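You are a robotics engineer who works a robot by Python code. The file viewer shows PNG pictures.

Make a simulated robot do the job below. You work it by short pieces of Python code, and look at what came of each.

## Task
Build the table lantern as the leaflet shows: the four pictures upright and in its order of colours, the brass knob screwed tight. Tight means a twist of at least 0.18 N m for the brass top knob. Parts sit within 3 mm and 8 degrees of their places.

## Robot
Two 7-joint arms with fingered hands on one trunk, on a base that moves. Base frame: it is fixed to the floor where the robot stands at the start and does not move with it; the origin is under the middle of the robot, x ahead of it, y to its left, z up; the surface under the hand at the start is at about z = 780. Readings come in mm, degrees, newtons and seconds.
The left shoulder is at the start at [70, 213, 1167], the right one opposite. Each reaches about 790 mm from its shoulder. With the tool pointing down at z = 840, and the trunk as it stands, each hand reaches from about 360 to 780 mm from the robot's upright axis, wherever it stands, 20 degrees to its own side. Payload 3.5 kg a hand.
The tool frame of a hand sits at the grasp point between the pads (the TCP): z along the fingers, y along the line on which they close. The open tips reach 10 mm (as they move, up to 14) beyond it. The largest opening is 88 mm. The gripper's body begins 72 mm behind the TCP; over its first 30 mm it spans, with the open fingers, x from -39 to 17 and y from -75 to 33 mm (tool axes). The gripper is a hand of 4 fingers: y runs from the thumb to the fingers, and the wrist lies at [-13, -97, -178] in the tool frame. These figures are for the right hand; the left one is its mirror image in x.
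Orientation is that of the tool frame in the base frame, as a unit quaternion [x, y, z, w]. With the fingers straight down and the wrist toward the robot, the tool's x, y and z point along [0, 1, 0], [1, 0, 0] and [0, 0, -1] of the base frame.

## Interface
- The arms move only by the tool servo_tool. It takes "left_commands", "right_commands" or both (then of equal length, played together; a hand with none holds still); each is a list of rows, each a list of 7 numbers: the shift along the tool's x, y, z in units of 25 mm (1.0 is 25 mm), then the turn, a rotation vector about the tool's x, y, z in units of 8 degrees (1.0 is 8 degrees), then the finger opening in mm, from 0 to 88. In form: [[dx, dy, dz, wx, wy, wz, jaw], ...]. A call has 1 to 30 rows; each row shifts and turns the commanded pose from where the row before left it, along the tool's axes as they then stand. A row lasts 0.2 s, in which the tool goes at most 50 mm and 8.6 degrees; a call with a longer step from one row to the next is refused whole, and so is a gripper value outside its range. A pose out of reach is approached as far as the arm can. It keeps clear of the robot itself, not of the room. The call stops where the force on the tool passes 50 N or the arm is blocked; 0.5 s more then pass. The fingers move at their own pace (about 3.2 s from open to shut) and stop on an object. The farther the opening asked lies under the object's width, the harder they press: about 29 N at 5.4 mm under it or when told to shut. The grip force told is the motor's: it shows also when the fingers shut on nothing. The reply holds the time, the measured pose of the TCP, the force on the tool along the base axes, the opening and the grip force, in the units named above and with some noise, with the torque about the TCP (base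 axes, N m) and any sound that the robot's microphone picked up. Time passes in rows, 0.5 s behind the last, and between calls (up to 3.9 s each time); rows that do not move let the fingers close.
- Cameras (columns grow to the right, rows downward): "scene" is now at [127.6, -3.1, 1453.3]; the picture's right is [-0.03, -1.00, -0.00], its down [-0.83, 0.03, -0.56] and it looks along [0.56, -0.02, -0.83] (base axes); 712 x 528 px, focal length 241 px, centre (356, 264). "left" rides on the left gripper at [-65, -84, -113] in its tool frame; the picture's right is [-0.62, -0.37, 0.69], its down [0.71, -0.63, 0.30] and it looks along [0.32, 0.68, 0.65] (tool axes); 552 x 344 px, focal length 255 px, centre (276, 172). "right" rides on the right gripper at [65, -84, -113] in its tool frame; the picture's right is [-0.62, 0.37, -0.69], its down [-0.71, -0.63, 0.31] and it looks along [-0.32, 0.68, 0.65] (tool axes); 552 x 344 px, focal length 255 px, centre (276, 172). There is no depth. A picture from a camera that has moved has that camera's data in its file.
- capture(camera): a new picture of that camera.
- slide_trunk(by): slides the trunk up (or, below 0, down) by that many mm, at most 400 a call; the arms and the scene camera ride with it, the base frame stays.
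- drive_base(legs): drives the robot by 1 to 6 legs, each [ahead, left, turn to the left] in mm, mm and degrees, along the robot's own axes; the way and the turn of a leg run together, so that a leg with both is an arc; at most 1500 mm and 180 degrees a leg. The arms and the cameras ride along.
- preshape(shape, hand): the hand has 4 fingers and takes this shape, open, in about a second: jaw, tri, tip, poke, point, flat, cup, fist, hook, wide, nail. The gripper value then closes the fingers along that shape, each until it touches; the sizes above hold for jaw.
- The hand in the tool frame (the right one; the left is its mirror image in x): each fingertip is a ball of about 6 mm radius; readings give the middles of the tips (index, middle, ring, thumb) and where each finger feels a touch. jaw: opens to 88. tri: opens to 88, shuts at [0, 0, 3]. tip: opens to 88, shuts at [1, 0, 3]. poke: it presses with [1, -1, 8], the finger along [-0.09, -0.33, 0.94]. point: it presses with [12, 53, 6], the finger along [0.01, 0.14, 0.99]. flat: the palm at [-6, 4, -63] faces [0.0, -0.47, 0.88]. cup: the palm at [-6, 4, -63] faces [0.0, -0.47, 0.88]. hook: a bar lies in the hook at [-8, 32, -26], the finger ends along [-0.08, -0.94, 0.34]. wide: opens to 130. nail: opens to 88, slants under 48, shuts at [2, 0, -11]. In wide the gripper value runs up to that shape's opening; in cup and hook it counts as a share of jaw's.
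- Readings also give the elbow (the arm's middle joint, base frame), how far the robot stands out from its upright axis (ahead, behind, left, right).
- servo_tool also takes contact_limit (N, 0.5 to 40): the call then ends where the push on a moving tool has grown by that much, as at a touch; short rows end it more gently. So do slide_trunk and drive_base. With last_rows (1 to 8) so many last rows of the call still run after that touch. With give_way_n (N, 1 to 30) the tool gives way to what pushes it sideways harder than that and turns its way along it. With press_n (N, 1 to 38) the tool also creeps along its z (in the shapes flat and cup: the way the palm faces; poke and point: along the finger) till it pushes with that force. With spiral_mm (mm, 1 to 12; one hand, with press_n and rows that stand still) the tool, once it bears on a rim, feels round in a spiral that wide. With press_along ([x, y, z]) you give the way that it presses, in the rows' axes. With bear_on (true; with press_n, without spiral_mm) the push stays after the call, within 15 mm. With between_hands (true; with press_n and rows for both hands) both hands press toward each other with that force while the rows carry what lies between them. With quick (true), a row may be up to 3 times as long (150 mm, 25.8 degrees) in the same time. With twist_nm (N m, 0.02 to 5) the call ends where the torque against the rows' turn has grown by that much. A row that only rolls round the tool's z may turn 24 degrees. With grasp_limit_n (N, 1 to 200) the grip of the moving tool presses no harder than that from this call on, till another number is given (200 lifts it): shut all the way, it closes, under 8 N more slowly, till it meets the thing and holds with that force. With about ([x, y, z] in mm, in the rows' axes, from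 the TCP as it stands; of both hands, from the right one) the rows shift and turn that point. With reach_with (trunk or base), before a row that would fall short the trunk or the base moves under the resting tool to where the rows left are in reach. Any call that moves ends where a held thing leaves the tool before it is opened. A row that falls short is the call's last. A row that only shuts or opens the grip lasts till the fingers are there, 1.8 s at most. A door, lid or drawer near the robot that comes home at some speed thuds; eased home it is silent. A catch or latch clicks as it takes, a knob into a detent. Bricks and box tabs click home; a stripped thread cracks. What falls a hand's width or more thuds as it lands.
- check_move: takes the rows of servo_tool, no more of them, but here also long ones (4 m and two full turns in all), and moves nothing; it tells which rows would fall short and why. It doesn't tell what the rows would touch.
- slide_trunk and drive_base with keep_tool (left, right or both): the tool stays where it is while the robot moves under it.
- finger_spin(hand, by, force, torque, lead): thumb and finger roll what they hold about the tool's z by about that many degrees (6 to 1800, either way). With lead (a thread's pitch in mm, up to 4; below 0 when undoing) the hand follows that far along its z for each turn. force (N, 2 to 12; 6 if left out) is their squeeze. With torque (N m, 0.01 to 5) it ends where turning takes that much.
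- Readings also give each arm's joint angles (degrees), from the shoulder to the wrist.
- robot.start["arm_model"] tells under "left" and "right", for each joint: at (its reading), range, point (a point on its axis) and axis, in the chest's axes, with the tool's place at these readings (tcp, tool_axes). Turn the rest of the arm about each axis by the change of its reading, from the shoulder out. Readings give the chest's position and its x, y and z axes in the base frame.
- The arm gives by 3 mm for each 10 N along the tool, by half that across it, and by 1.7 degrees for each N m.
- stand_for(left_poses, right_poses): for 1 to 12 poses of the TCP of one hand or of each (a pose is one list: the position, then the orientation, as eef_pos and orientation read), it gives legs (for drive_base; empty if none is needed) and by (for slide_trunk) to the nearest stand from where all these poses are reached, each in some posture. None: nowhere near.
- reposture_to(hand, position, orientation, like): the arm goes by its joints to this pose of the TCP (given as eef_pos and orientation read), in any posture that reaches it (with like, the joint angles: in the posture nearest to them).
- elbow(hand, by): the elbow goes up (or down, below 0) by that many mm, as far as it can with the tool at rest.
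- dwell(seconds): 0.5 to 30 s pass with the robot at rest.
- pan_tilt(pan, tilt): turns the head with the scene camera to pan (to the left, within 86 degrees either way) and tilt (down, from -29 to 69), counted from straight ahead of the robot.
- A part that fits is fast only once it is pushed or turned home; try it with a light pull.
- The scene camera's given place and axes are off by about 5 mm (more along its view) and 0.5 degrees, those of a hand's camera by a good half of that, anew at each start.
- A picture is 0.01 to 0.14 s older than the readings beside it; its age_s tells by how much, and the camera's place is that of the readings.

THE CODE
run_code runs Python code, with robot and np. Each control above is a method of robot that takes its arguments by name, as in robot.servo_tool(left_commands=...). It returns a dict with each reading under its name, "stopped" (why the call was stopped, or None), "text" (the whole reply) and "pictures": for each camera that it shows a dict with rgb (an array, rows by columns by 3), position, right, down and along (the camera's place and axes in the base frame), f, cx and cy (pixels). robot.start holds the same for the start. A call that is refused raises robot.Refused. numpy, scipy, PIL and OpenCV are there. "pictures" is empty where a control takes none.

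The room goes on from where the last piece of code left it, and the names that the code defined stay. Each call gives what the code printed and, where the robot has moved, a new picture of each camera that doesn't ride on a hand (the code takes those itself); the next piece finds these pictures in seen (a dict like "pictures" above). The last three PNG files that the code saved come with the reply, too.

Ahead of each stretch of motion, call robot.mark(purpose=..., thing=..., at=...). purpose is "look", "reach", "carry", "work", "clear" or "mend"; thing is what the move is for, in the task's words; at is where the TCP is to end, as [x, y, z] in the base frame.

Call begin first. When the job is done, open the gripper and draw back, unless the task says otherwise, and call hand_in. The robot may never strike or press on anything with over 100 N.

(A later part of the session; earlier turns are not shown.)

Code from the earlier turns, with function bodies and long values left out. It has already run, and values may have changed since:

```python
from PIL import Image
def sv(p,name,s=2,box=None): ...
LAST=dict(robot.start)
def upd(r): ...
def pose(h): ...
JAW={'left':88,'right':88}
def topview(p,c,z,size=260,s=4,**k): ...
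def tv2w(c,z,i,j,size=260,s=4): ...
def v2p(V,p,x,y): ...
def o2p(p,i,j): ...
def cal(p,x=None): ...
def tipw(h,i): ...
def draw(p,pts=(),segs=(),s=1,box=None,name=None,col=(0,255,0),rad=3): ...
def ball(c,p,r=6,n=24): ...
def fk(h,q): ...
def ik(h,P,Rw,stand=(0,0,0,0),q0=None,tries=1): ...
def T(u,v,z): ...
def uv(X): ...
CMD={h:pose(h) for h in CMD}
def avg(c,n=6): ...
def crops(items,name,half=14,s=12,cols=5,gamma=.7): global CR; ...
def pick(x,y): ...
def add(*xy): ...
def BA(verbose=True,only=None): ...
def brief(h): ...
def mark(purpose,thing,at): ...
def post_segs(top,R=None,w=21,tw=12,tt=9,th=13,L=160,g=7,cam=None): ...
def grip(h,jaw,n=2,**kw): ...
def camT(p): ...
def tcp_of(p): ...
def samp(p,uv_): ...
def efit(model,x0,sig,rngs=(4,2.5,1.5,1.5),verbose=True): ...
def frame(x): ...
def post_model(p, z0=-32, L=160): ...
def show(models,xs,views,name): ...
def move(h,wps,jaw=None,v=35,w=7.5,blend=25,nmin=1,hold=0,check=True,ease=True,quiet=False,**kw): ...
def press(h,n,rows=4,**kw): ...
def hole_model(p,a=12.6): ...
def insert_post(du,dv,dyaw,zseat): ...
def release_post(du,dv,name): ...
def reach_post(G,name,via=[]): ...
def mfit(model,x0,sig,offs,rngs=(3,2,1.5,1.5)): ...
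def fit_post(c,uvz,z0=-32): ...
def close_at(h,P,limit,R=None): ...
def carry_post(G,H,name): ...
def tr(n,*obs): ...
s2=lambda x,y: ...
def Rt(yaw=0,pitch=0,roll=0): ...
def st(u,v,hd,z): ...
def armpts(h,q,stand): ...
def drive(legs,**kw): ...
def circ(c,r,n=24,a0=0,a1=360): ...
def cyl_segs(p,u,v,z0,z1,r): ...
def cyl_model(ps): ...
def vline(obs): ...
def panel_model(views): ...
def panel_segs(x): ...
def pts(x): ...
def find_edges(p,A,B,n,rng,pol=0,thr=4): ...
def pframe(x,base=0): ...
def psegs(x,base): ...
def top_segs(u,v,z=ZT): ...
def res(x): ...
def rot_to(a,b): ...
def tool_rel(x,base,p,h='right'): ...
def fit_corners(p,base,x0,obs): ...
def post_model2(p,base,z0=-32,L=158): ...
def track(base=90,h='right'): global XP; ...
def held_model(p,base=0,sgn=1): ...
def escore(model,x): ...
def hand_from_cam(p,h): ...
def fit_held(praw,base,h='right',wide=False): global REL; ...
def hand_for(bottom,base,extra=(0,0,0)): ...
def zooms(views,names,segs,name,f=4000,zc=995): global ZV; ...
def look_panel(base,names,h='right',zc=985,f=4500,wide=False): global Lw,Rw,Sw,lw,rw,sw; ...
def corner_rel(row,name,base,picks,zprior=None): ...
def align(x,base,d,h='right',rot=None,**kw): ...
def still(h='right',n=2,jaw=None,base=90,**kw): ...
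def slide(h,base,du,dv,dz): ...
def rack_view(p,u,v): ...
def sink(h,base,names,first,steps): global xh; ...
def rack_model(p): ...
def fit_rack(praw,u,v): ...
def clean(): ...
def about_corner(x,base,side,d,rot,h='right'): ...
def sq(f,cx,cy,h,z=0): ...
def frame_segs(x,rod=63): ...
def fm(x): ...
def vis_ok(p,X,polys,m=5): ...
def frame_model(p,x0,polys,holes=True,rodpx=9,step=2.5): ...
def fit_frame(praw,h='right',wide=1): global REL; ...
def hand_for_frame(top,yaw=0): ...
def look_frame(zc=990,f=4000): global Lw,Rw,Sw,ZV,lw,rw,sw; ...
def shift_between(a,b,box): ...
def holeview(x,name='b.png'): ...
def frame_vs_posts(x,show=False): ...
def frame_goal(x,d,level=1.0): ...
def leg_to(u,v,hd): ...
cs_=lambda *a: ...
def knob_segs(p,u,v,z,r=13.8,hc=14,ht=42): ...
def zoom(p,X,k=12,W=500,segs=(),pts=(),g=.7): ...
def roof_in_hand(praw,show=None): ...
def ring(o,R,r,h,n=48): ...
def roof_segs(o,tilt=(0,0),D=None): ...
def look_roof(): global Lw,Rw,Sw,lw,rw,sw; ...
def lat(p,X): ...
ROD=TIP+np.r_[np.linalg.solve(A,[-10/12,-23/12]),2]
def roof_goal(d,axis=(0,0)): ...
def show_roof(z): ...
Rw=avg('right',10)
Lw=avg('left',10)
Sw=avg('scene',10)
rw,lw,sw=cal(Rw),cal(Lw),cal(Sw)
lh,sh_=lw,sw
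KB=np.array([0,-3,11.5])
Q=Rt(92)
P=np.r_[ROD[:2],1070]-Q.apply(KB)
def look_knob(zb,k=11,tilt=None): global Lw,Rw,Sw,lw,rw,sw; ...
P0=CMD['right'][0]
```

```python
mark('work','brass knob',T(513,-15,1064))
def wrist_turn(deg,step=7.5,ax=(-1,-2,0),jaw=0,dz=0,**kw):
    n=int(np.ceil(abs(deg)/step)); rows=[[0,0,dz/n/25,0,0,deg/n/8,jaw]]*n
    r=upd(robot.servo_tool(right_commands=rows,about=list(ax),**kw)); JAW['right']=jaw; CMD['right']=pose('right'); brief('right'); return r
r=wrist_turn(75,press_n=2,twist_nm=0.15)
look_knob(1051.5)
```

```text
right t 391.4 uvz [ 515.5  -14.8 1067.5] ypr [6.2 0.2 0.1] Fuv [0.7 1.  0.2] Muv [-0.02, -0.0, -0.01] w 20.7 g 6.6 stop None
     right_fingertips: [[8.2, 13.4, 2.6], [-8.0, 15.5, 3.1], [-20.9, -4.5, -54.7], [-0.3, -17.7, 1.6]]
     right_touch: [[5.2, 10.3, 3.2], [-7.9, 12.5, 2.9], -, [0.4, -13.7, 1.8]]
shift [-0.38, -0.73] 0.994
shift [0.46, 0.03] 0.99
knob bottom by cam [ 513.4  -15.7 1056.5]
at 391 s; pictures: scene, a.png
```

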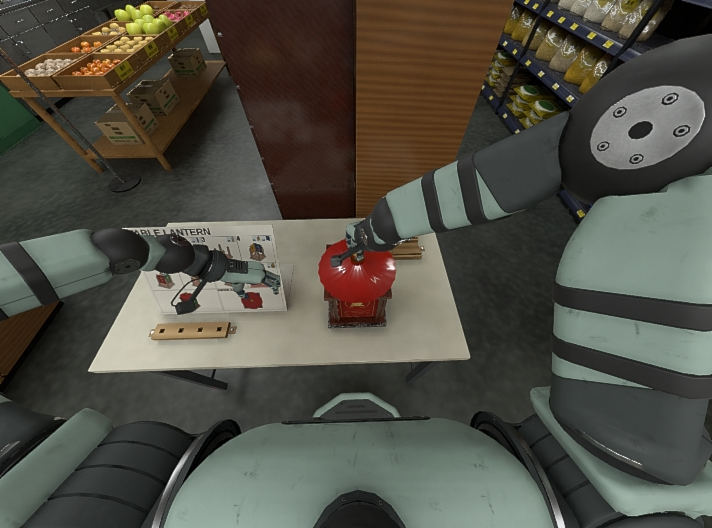

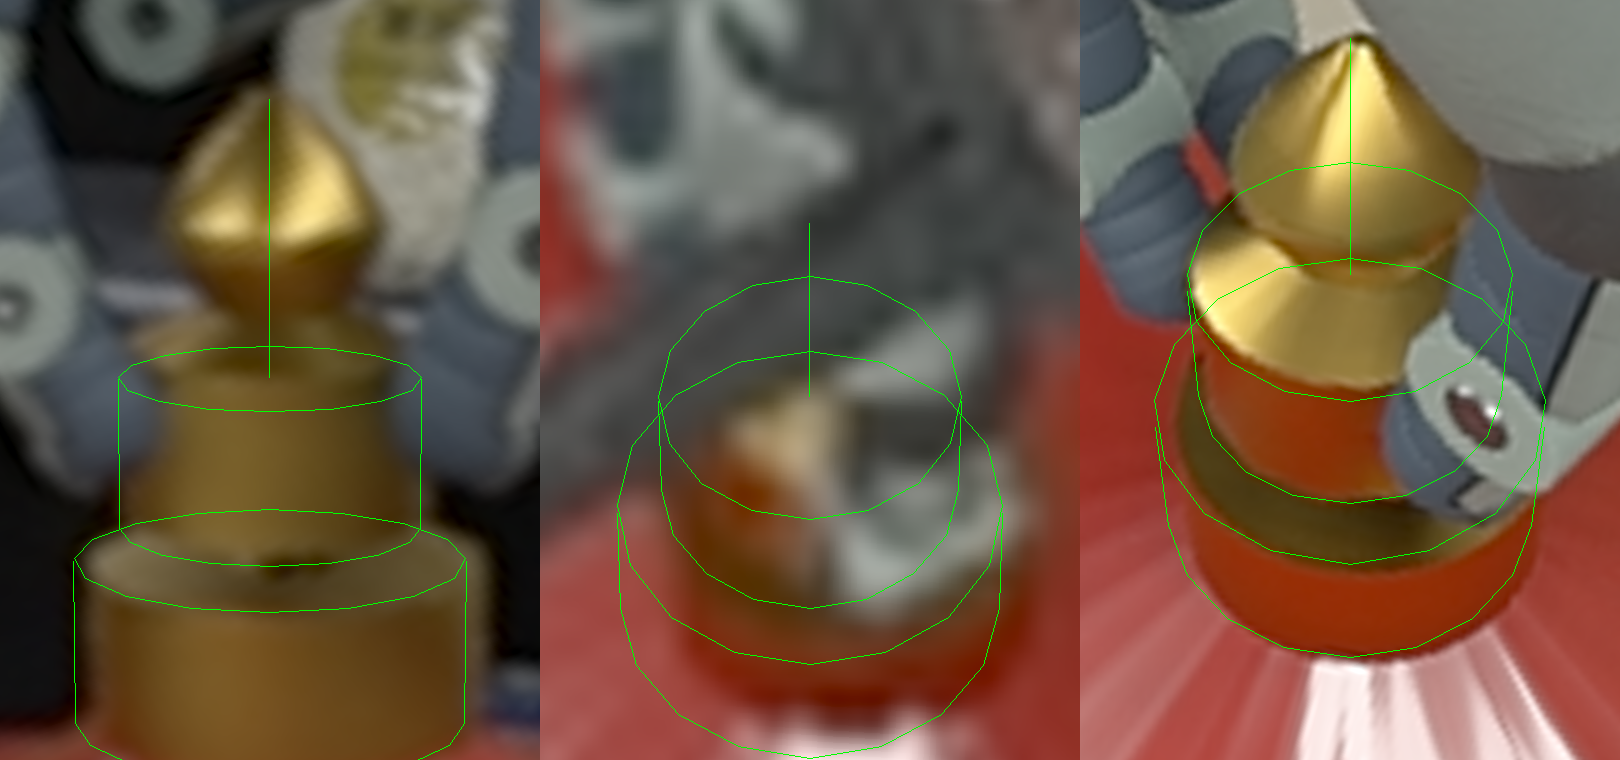

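```python
r=upd(robot.preshape(shape='tip',hand='right')); JAW['right']=88; brief('right')
CMD['right']=pose('right'); P0,Q=CMD['right']
r=move('right',[(P0+Q.apply([-2.8,-1.2,0]),None)],jaw=36,hold=1)
look_knob(1051.5)
```

```text
right t 392.3 uvz [ 515.5  -15.8 1066.9] ypr [ 6.3 -0.1 -0.1] Fuv [ 0.6 -0.3  1.1] Muv [0.02, 0.01, -0.01] w 83.8 g 0.1 stop None
     right_fingertips: [[1.7, 48.0, 3.3], [-7.3, -2.3, -37.0], [-20.4, -5.9, -47.1], [-0.3, -48.3, 2.2]]
     right_touch: [-, [-4.3, 1.4, -21.3], -, -]
right t 393.3 uvz [ 517.4  -16.8 1067.2] ypr [ 6.3 -0.1 -0.1] Fuv [ 0.2 -0.2  0.2] Muv [-0.02, 0.02, 0.0] w 49.0 g 0.0 stop None
     right_fingertips: [[0.0, 29.2, 2.7], [-7.3, -2.9, -39.5], [-20.4, -5.9, -47.1], [-0.3, -29.7, 2.6]]
shift [-0.16, -0.46] 0.993
shift [0.33, 0.06] 0.989
knob bottom by cam [ 513.8  -18.9 1055.5]
at 394 s; pictures: scene, a.png
```

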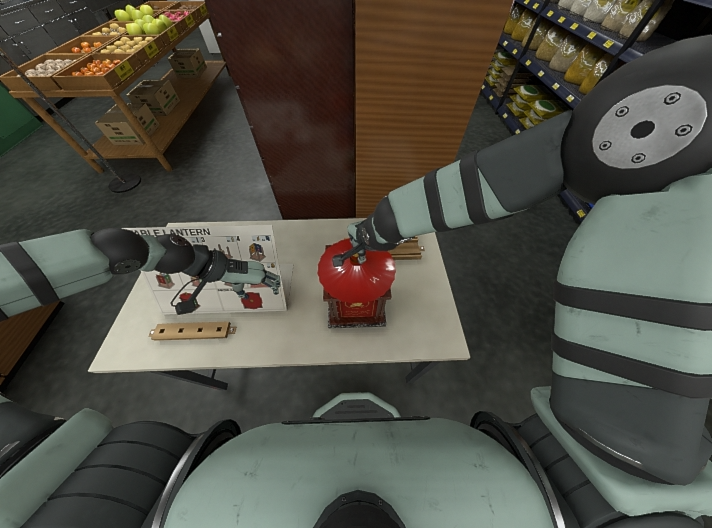

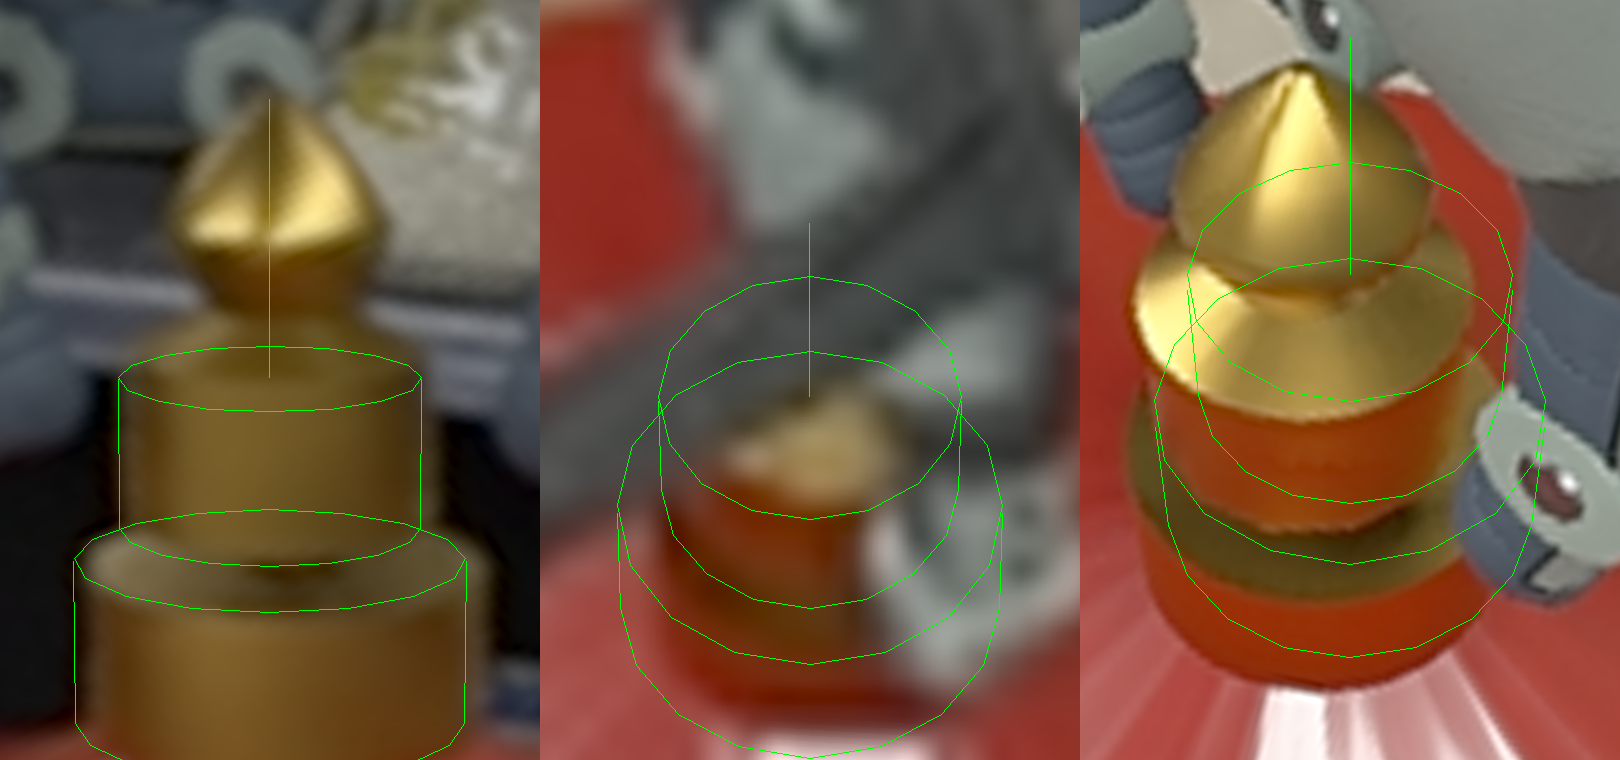

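```python
P0,Q=CMD['right']
r=move('right',[(P0+Q.apply([0.4,0.7,2.8]),None)],jaw=33,v=1.5)
r=upd(robot.finger_spin(hand='right',by=360,force=6,torque=0.25,lead=1.25)); brief('right')
look_knob(1050.5)
```

```text
right t 394.4 uvz [ 517.2  -19.2 1065.5] ypr [ 6.3 -0.  -0.2] Fuv [-0.1 -0.6  0.5] Muv [-0.03, 0.03, -0.02] w 33.6 g 0.0 stop None
     right_fingertips: [[0.2, 21.8, 2.6], [-7.3, -2.9, -39.5], [-20.4, -5.9, -47.1], [-0.4, -24.0, 3.5]]
right t 417.3 uvz [ 516.3  -17.  1063.5] ypr [ 6.3 -0.  -0.2] Fuv [-0.3 -0.8 -0.5] Muv [0.01, -0.02, -0.01] w 29.4 g 0.1 stop None
     right_mean force: [-0.25, -0.16, 0.19]
     right_fingertips: [[7.0, 19.3, 2.8], [-7.0, -3.0, -42.0], [-21.0, -4.9, -48.3], [-6.6, -21.6, 3.6]]
     fingers rolled: 358.0
     strokes: 10
shift [-0.1, -0.46] 0.993
shift [0.31, 0.09] 0.989
knob bottom by cam [ 514.1  -18.1 1052.5]
at 417 s; pictures: scene, a.png
```

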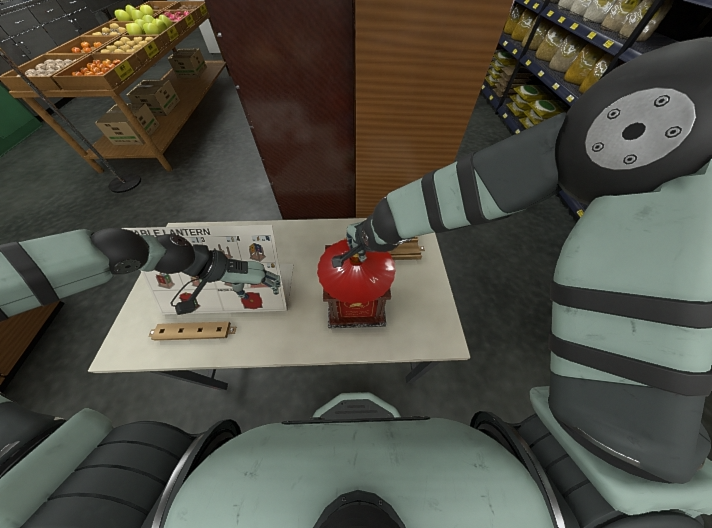

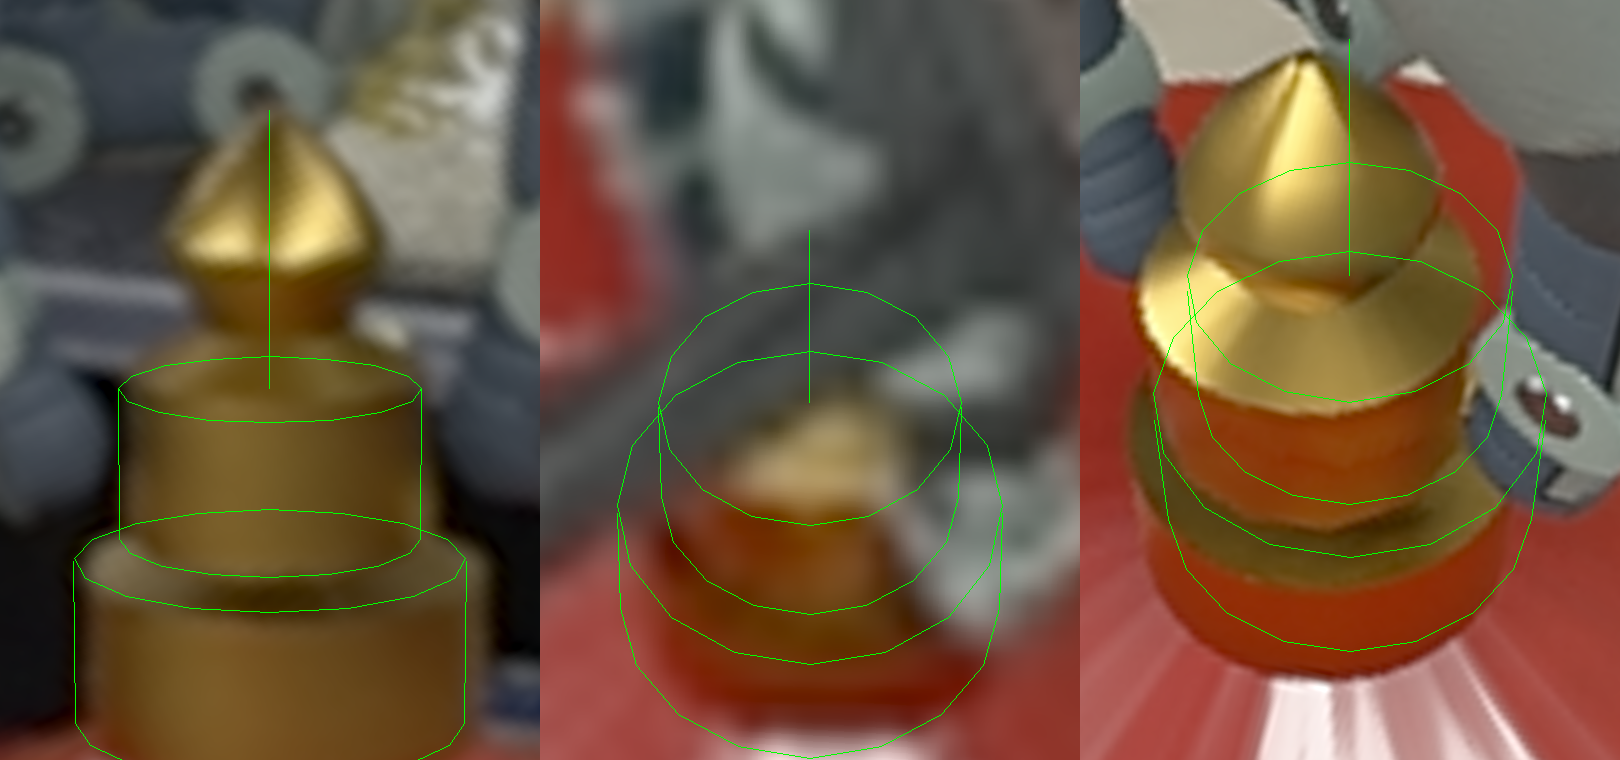

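```python
r=upd(robot.finger_spin(hand='right',by=720,force=6,torque=0.26,lead=1.75)); brief('right')
look_knob(1048.5); sv(Lw,'b.png',2);
```

```text
right t 457.9 uvz [ 515.9  -16.2 1061.2] ypr [ 6.3 -0.  -0.2] Fuv [ 0.6 -0.9  0.6] Muv [-0.02, 0.02, 0.01] w 29.3 g 0.0 stop None
     right_mean force: [-0.79, -0.26, 0.18]
     right_fingertips: [[5.4, 21.2, 3.1], [-6.6, -3.0, -39.6], [-21.0, -4.9, -48.3], [-5.2, -21.0, 3.1]]
     fingers rolled: 718.0
     strokes: 19
shift [-0.19, -0.44] 0.992
shift [0.31, 0.12] 0.987
knob bottom by cam [ 513.1  -18.  1048.7]
at 458 s; pictures: scene, a.png, b.png
```

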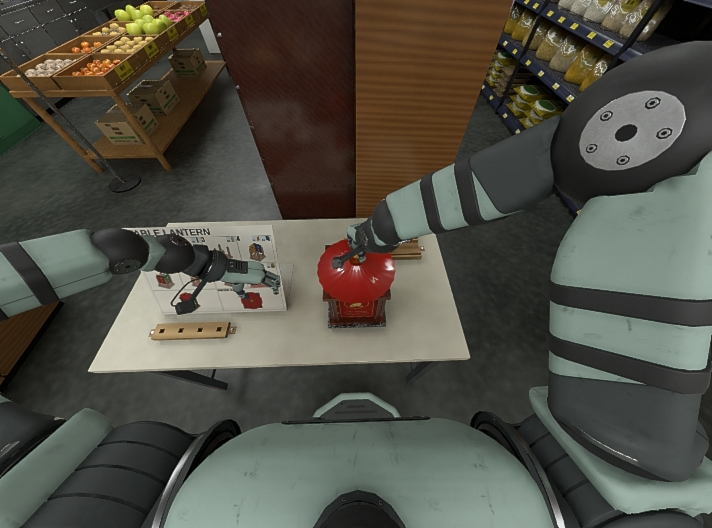

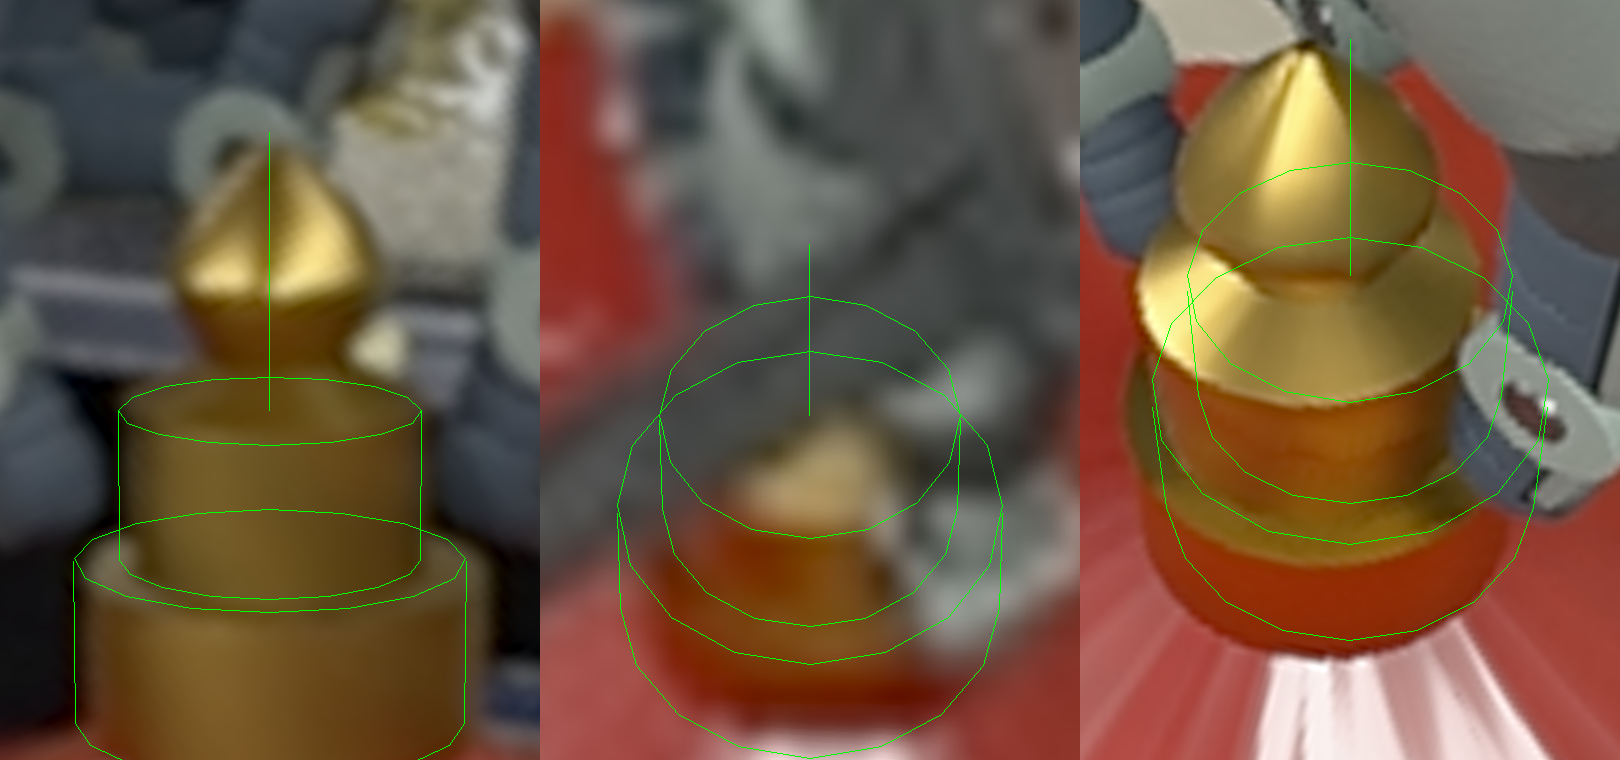

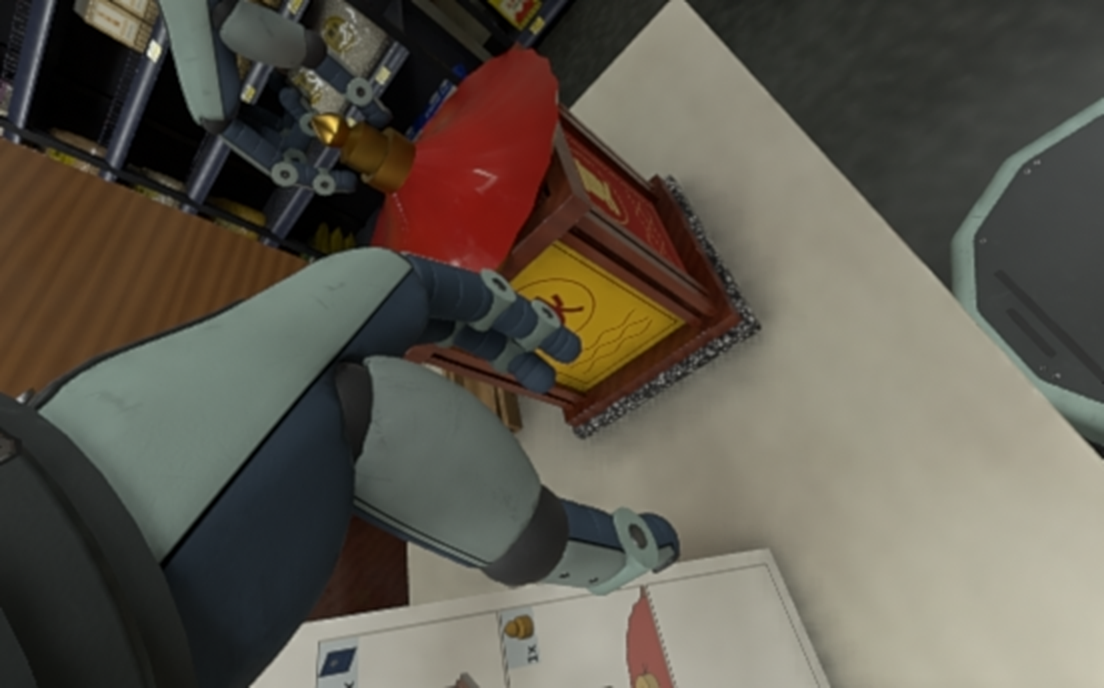

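```python
Lk6,Rk6=Lw,Rw
r=upd(robot.finger_spin(hand='right',by=360,force=6,torque=0.26,lead=1.5)); brief('right')
look_knob(1048); sv(Lw,'b.png',2); print({k:v for k,v in r.items() if not k.startswith(('left','right','text','pictures','chest'))})
```

```text
right t 497.1 uvz [ 522.1  -23.7 1045.9] ypr [76.1 -0.1 -0. ] Fuv [0.9 1.3 0.2] Muv [-0.02, 0.02, -0.01] w 34.8 g 0.1 stop it turns too hard, or the strokes slip, at about 0.15 N m
     right_mean force: [1.23, 0.6, 0.64]
     right_fingertips: [[0.0, 23.6, 3.1], [-8.2, -2.8, -40.0], [-20.9, -6.3, -46.7], [0.4, -24.1, 2.9]]
     right_touch: [[2.1, 19.2, 3.2], [-4.9, 2.7, -19.8], -, -]
     fingers rolled: 312.0
     strokes: 8
     stopped: it turns too hard, or the strokes slip, at about 0.15 N m
shift [0.15, -0.72] 0.987
shift [0.44, 0.18] 0.984
knob bottom by cam [ 518.9  -26.4 1034.7]
{'stopped': 'it turns too hard, or the strokes slip, at about 0.15 N m', 't': 497.1, 'trunk travel left (down, up)': [-814.0, 26.0], 'robot x, y, heading': [27.9, -12.5, -11.0], 'stands out': [544.0, 265.0, 545.0, 303.0], 'head pan, tilt': [-1.7, 55.7], 'fingers rolled': 312.0, 'strokes': 8}
at 497 s; pictures: scene, a.png, b.png
```

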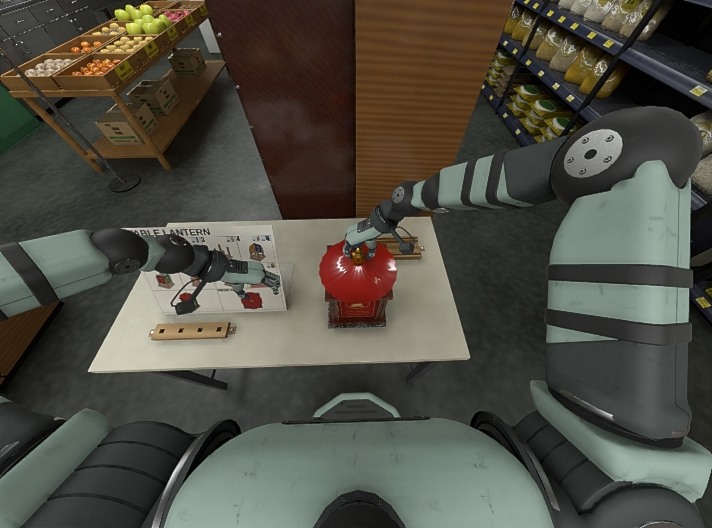

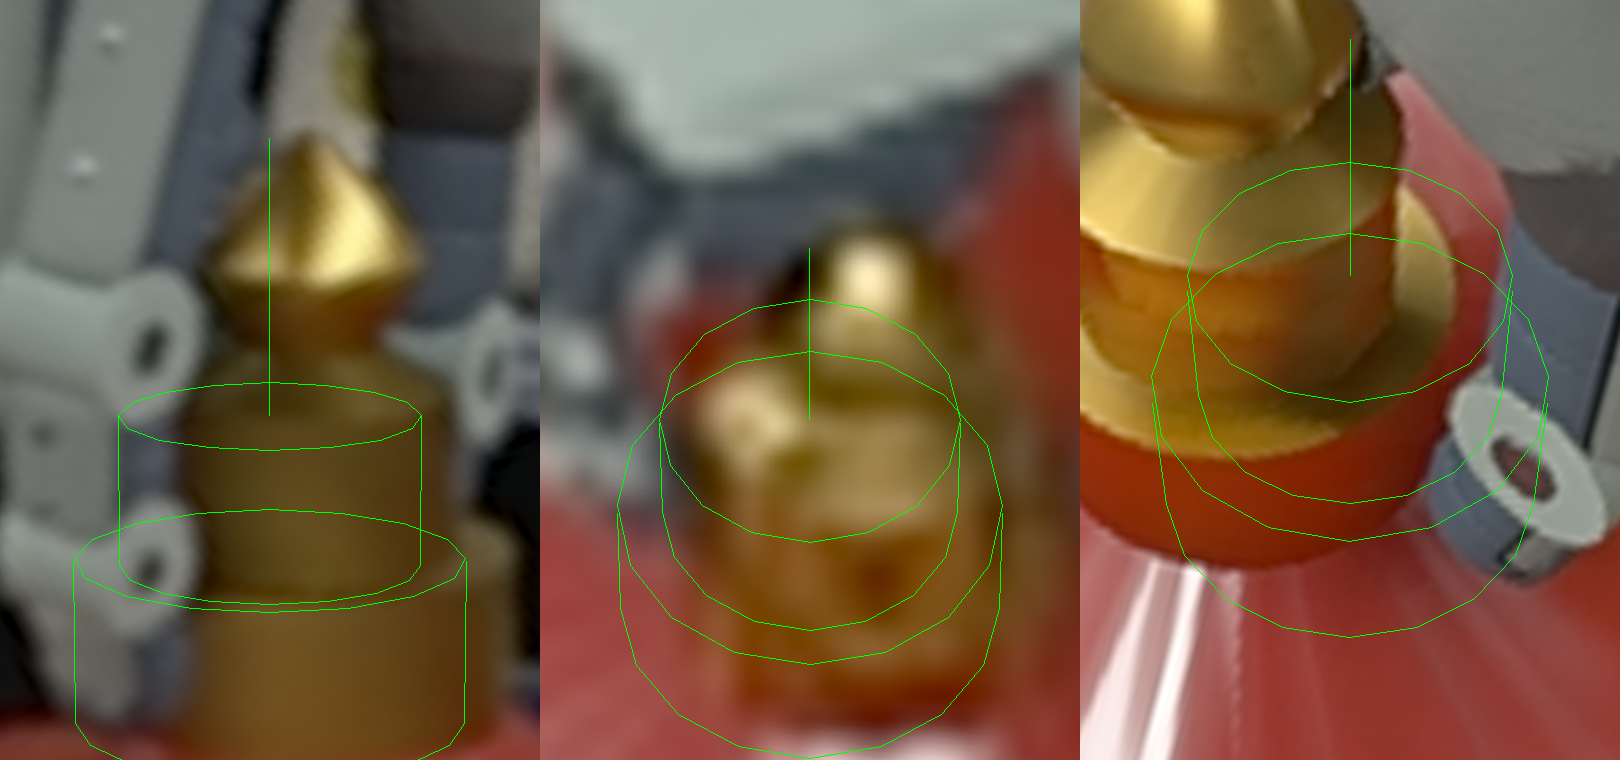

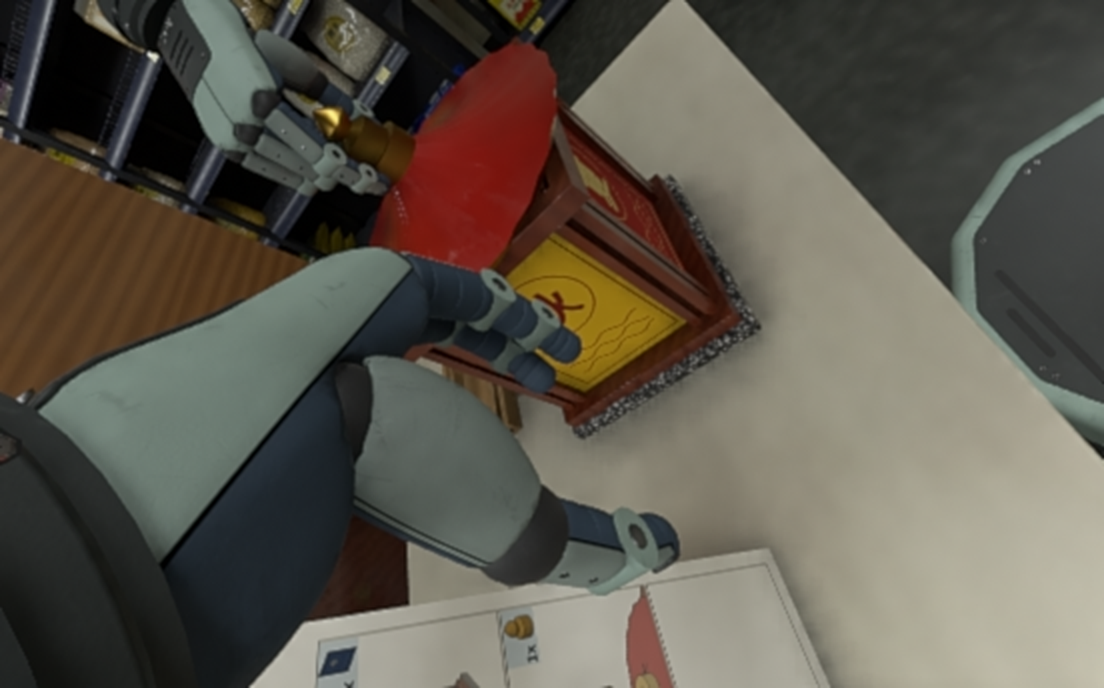

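```python
mark('mend','brass knob',T(513.5,-14.5,1064))
CMD['right']=pose('right'); P0,Q=CMD['right']; JAW['right']=35
r=move('right',[(P0+T(-2,7,1.5),None),(T(516,-14.5,1063),None)],jaw=52,v=4,blend=3)
look_knob(1048); sv(Lw,'b.png',4,(130,0,400,230));
```

```text
right t 499.1 uvz [ 516.5  -13.7 1063.3] ypr [76.1 -0.1 -0. ] Fuv [-0.9  0.5 -0.3] Muv [0.03, -0.01, -0.02] w 52.0 g 0.1 stop None
     right_fingertips: [[0.3, 32.8, 2.9], [-8.2, -2.8, -40.0], [-20.9, -6.3, -46.7], [0.4, -32.8, 3.4]]
shift [0.01, -0.41] 0.989
shift [0.27, 0.13] 0.987
knob bottom by cam [ 512.9  -16.8 1051.3]
at 499 s; pictures: scene, a.png, b.png
```

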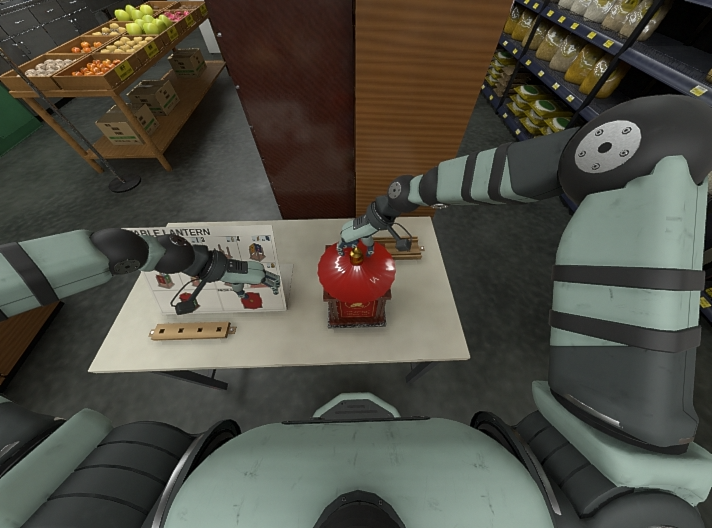

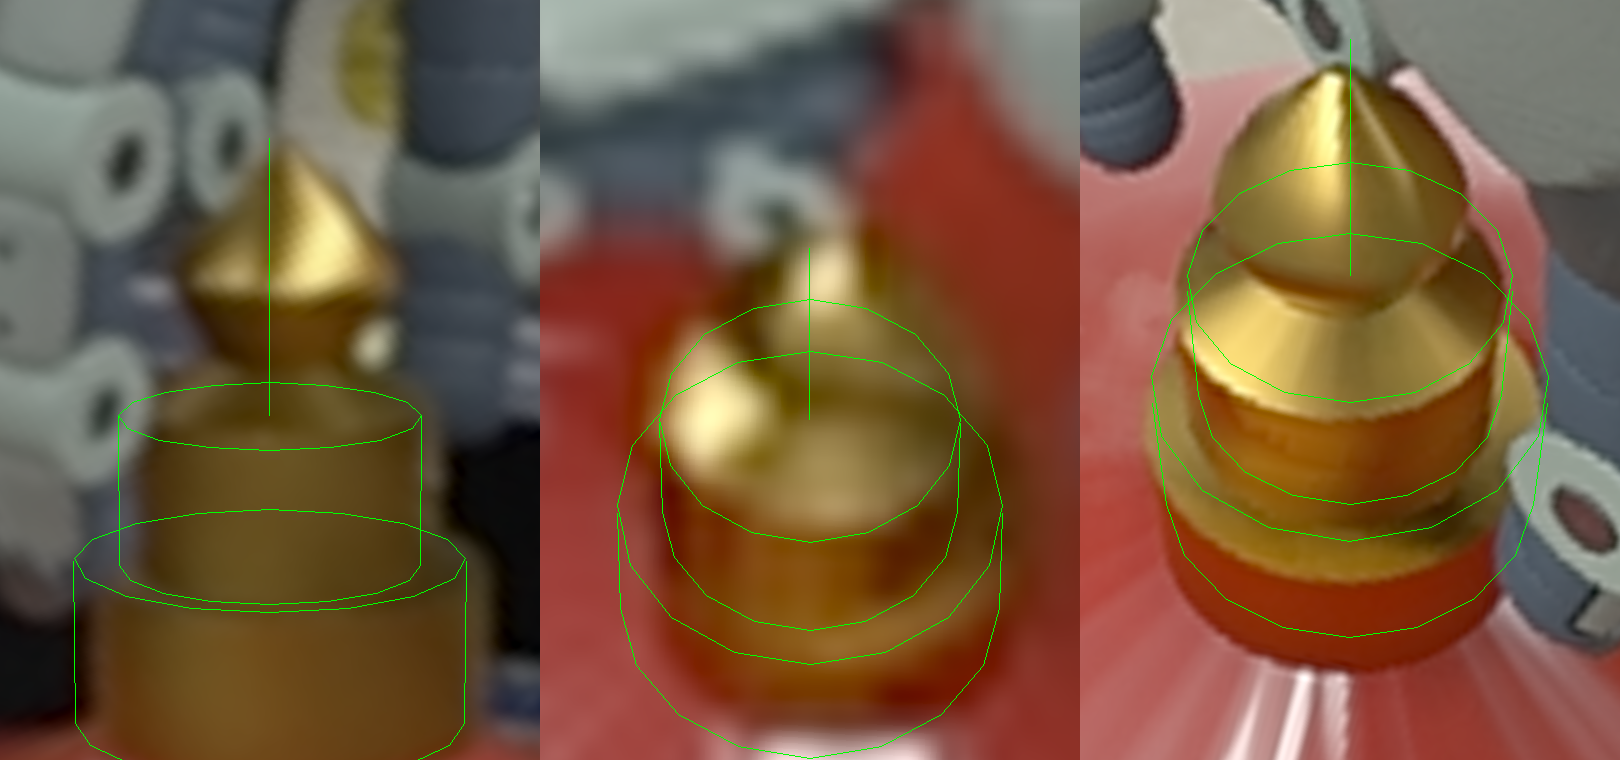

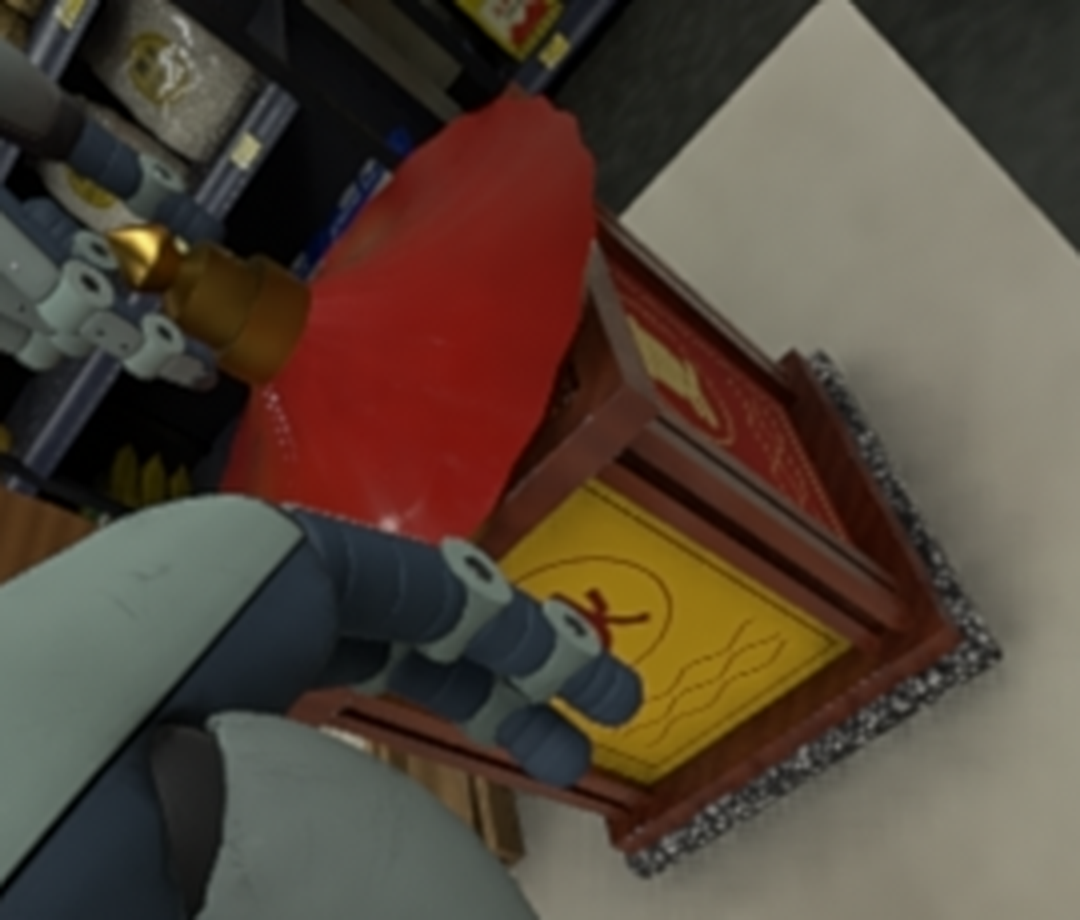

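```python
mark('work','brass knob',T(515,-14,1061))
P0,Q=CMD['right']; Pk=P0+Q.apply([1.1,0.6,2.0])
r=move('right',[(P0+[0,0,10],None)],v=8,quiet=True)
r=upd(robot.preshape(shape='tri',hand='right')); JAW['right']=88
r=move('right',[(Pk,None)],jaw=38,v=2.5)
look_knob(1048)
```

```text
right t 503.3 uvz [ 515.7  -14.2 1059.8] ypr [76.1 -0.1 -0. ] Fuv [ 1.5  0.2 -0.6] Muv [0.0, 0.0, 0.03] w 37.7 g 0.0 stop None
     right_fingertips: [[6.4, 24.8, 3.1], [-7.2, 23.3, 2.8], [-21.0, -6.4, -46.3], [0.3, -25.9, 3.1]]
shift [-0.04, -0.46] 0.99
shift [0.3, 0.13] 0.986
knob bottom by cam [ 514.5  -17.9 1049.7]
at 503 s; pictures: scene, a.png
```

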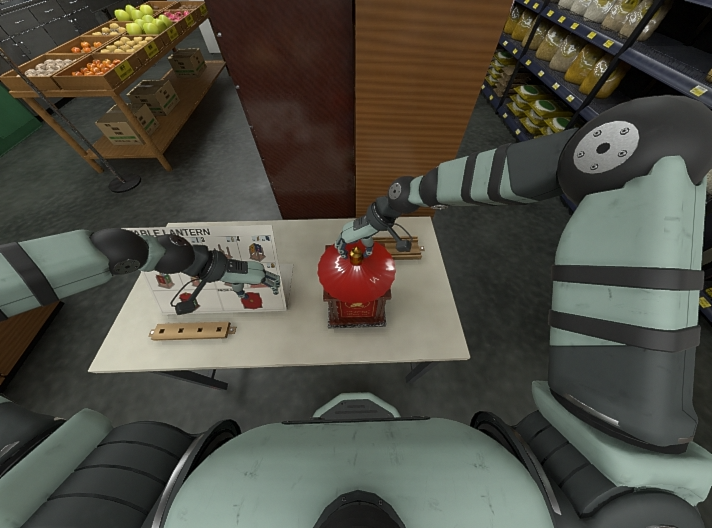

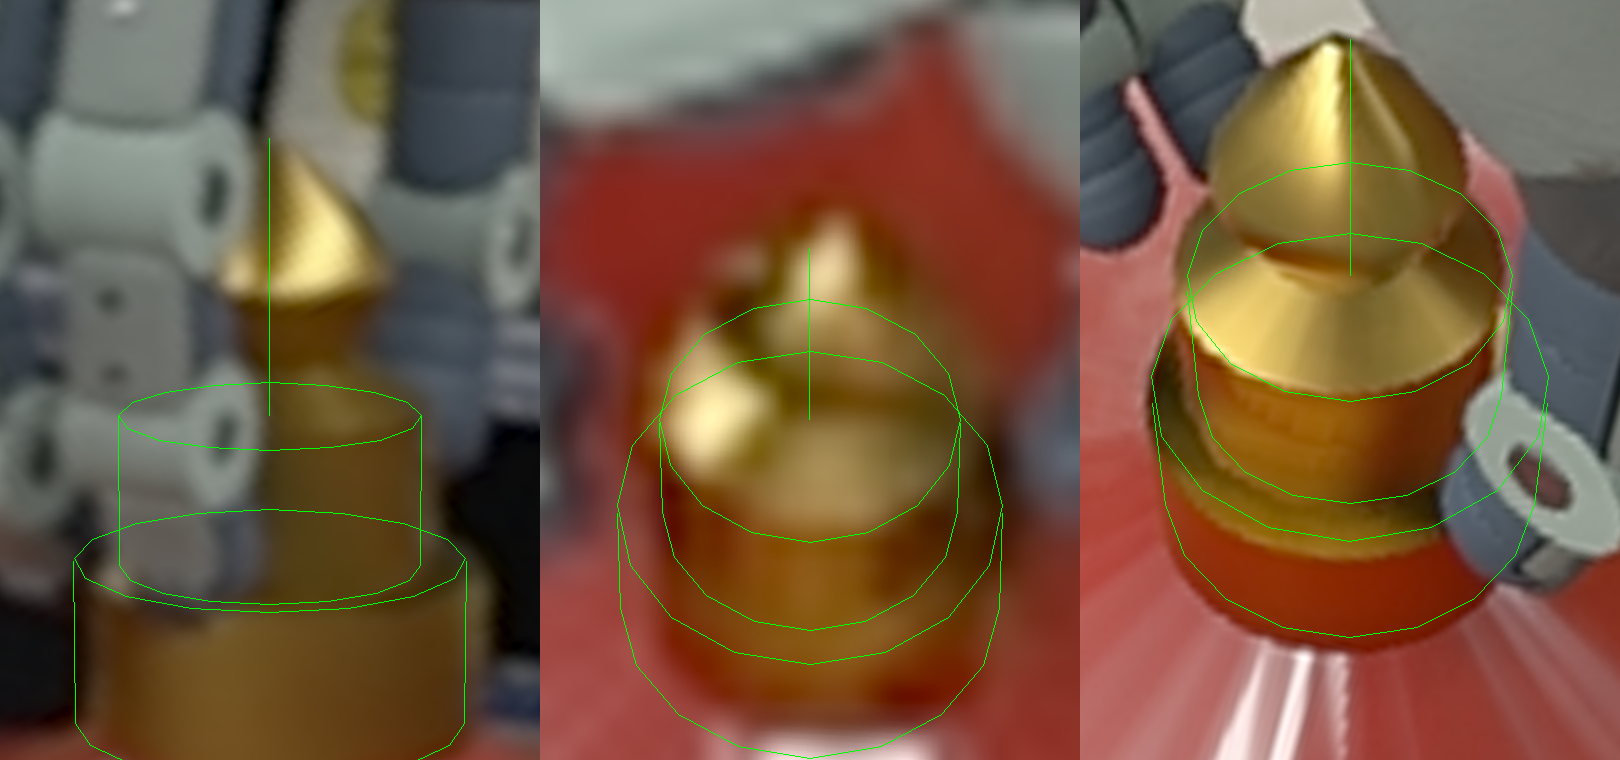

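```python
P0,Q=CMD['right']
close_at('right',P0+Q.apply([1.3,0.7,-1.0]),22)
if LAST['right_gripper_force']<18: grip('right',0,3)
look_knob(1048); La_=Lw; Ra_=Rw; Sa_=Sw
```

```text
right t 505.8 uvz [ 512.8  -13.7 1061.1] ypr [76.1 -0.1 -0. ] Fuv [-0.9  0.2  0.1] Muv [0.02, -0.01, 0.01] w 17.3 g 19.3 stop None
     right_mean force: [0.45, -0.17, 0.16]
     right_fingertips: [[8.7, 12.6, 2.4], [-7.0, 12.5, 2.5], [-21.1, -4.9, -52.5], [0.2, -18.8, 1.6]]
     right_touch: [[7.4, 9.4, 2.2], [-4.6, 10.5, 3.8], -, [-0.1, -16.5, 2.2]]
shift [0.05, -0.43] 0.99
shift [0.25, 0.13] 0.986
knob bottom by cam [ 512.2  -18.3 1048.4]
at 506 s; pictures: scene, a.png
```

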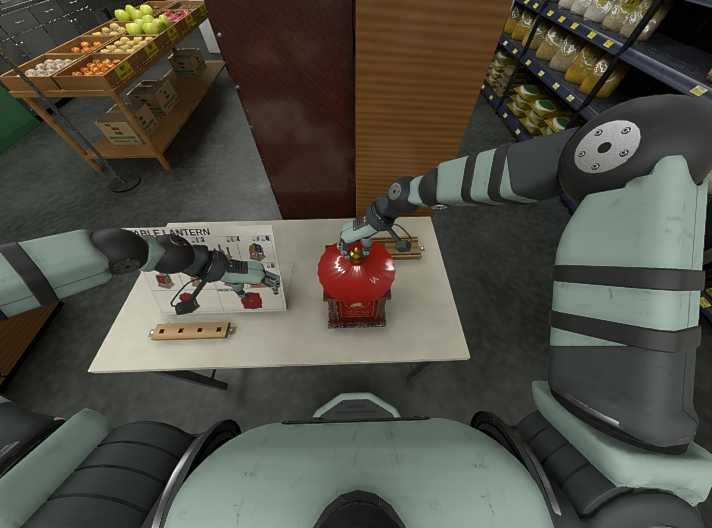

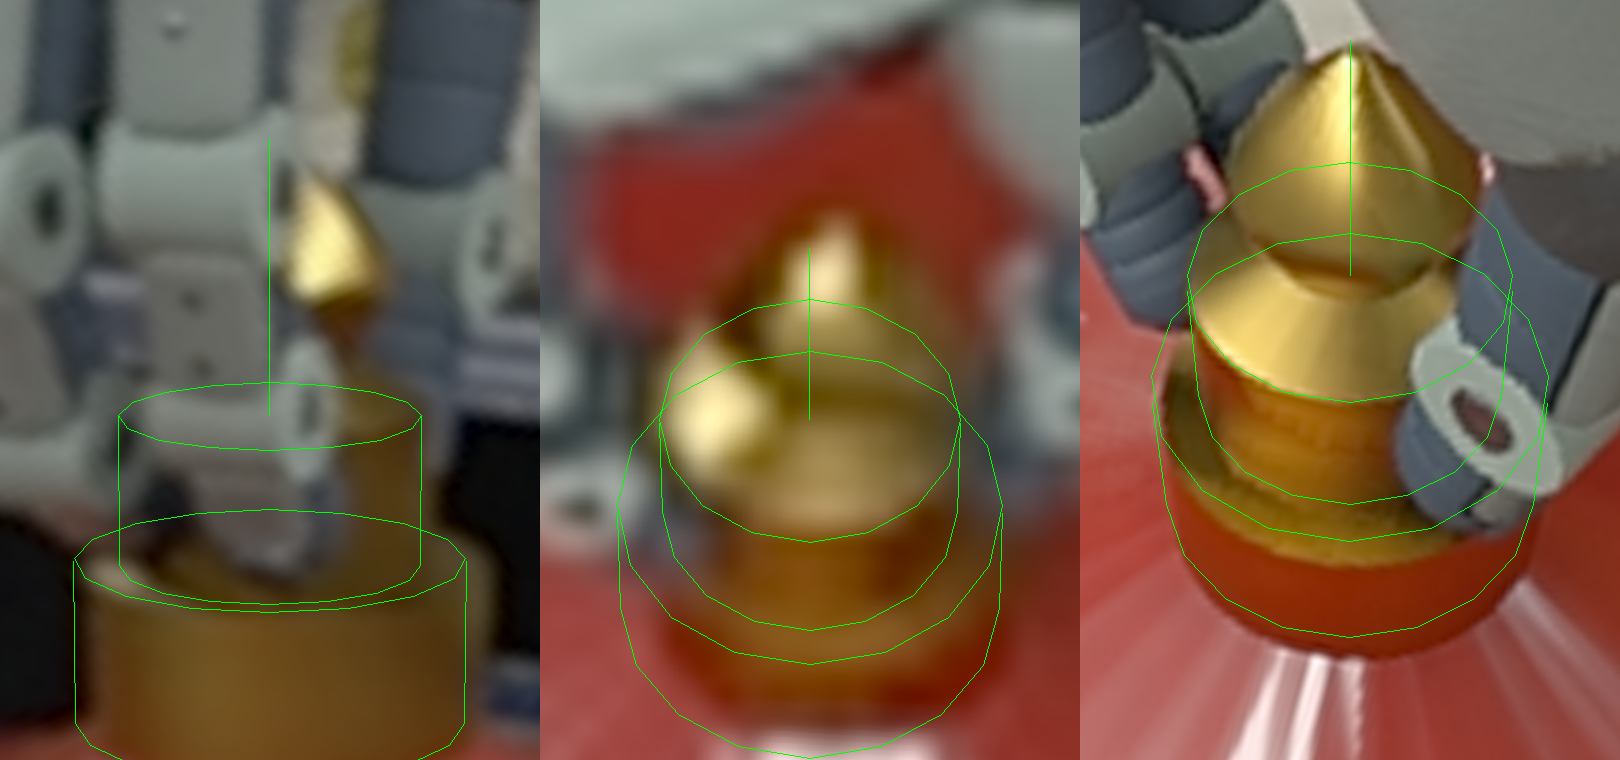

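```python
r=wrist_turn(25,step=2.0,ax=(0,-2.5,0),twist_nm=0.25)
look_knob(1048); sv(Lw,'b.png',4,(130,0,400,230));
```

```text
right t 511.3 uvz [ 513.9  -12.8 1062. ] ypr [51.4 -0.1  0.2] Fuv [0.  1.4 0.3] Muv [-0.02, -0.02, 0.08] w 14.7 g 21.9 stop None
     right_fingertips: [[7.4, 9.7, 1.8], [-9.9, 11.0, 3.0], [-21.2, -4.7, -55.4], [4.4, -18.0, 2.5]]
     right_touch: [[5.8, 6.2, 2.0], [-9.2, 10.0, 3.1], -, [4.0, -14.1, 2.8]]
shift [-0.45, -0.06] 0.988
shift [0.25, 0.13] 0.988
knob bottom by cam [ 511.7  -17.3 1050.1]
at 511 s; pictures: scene, a.png, b.png
```

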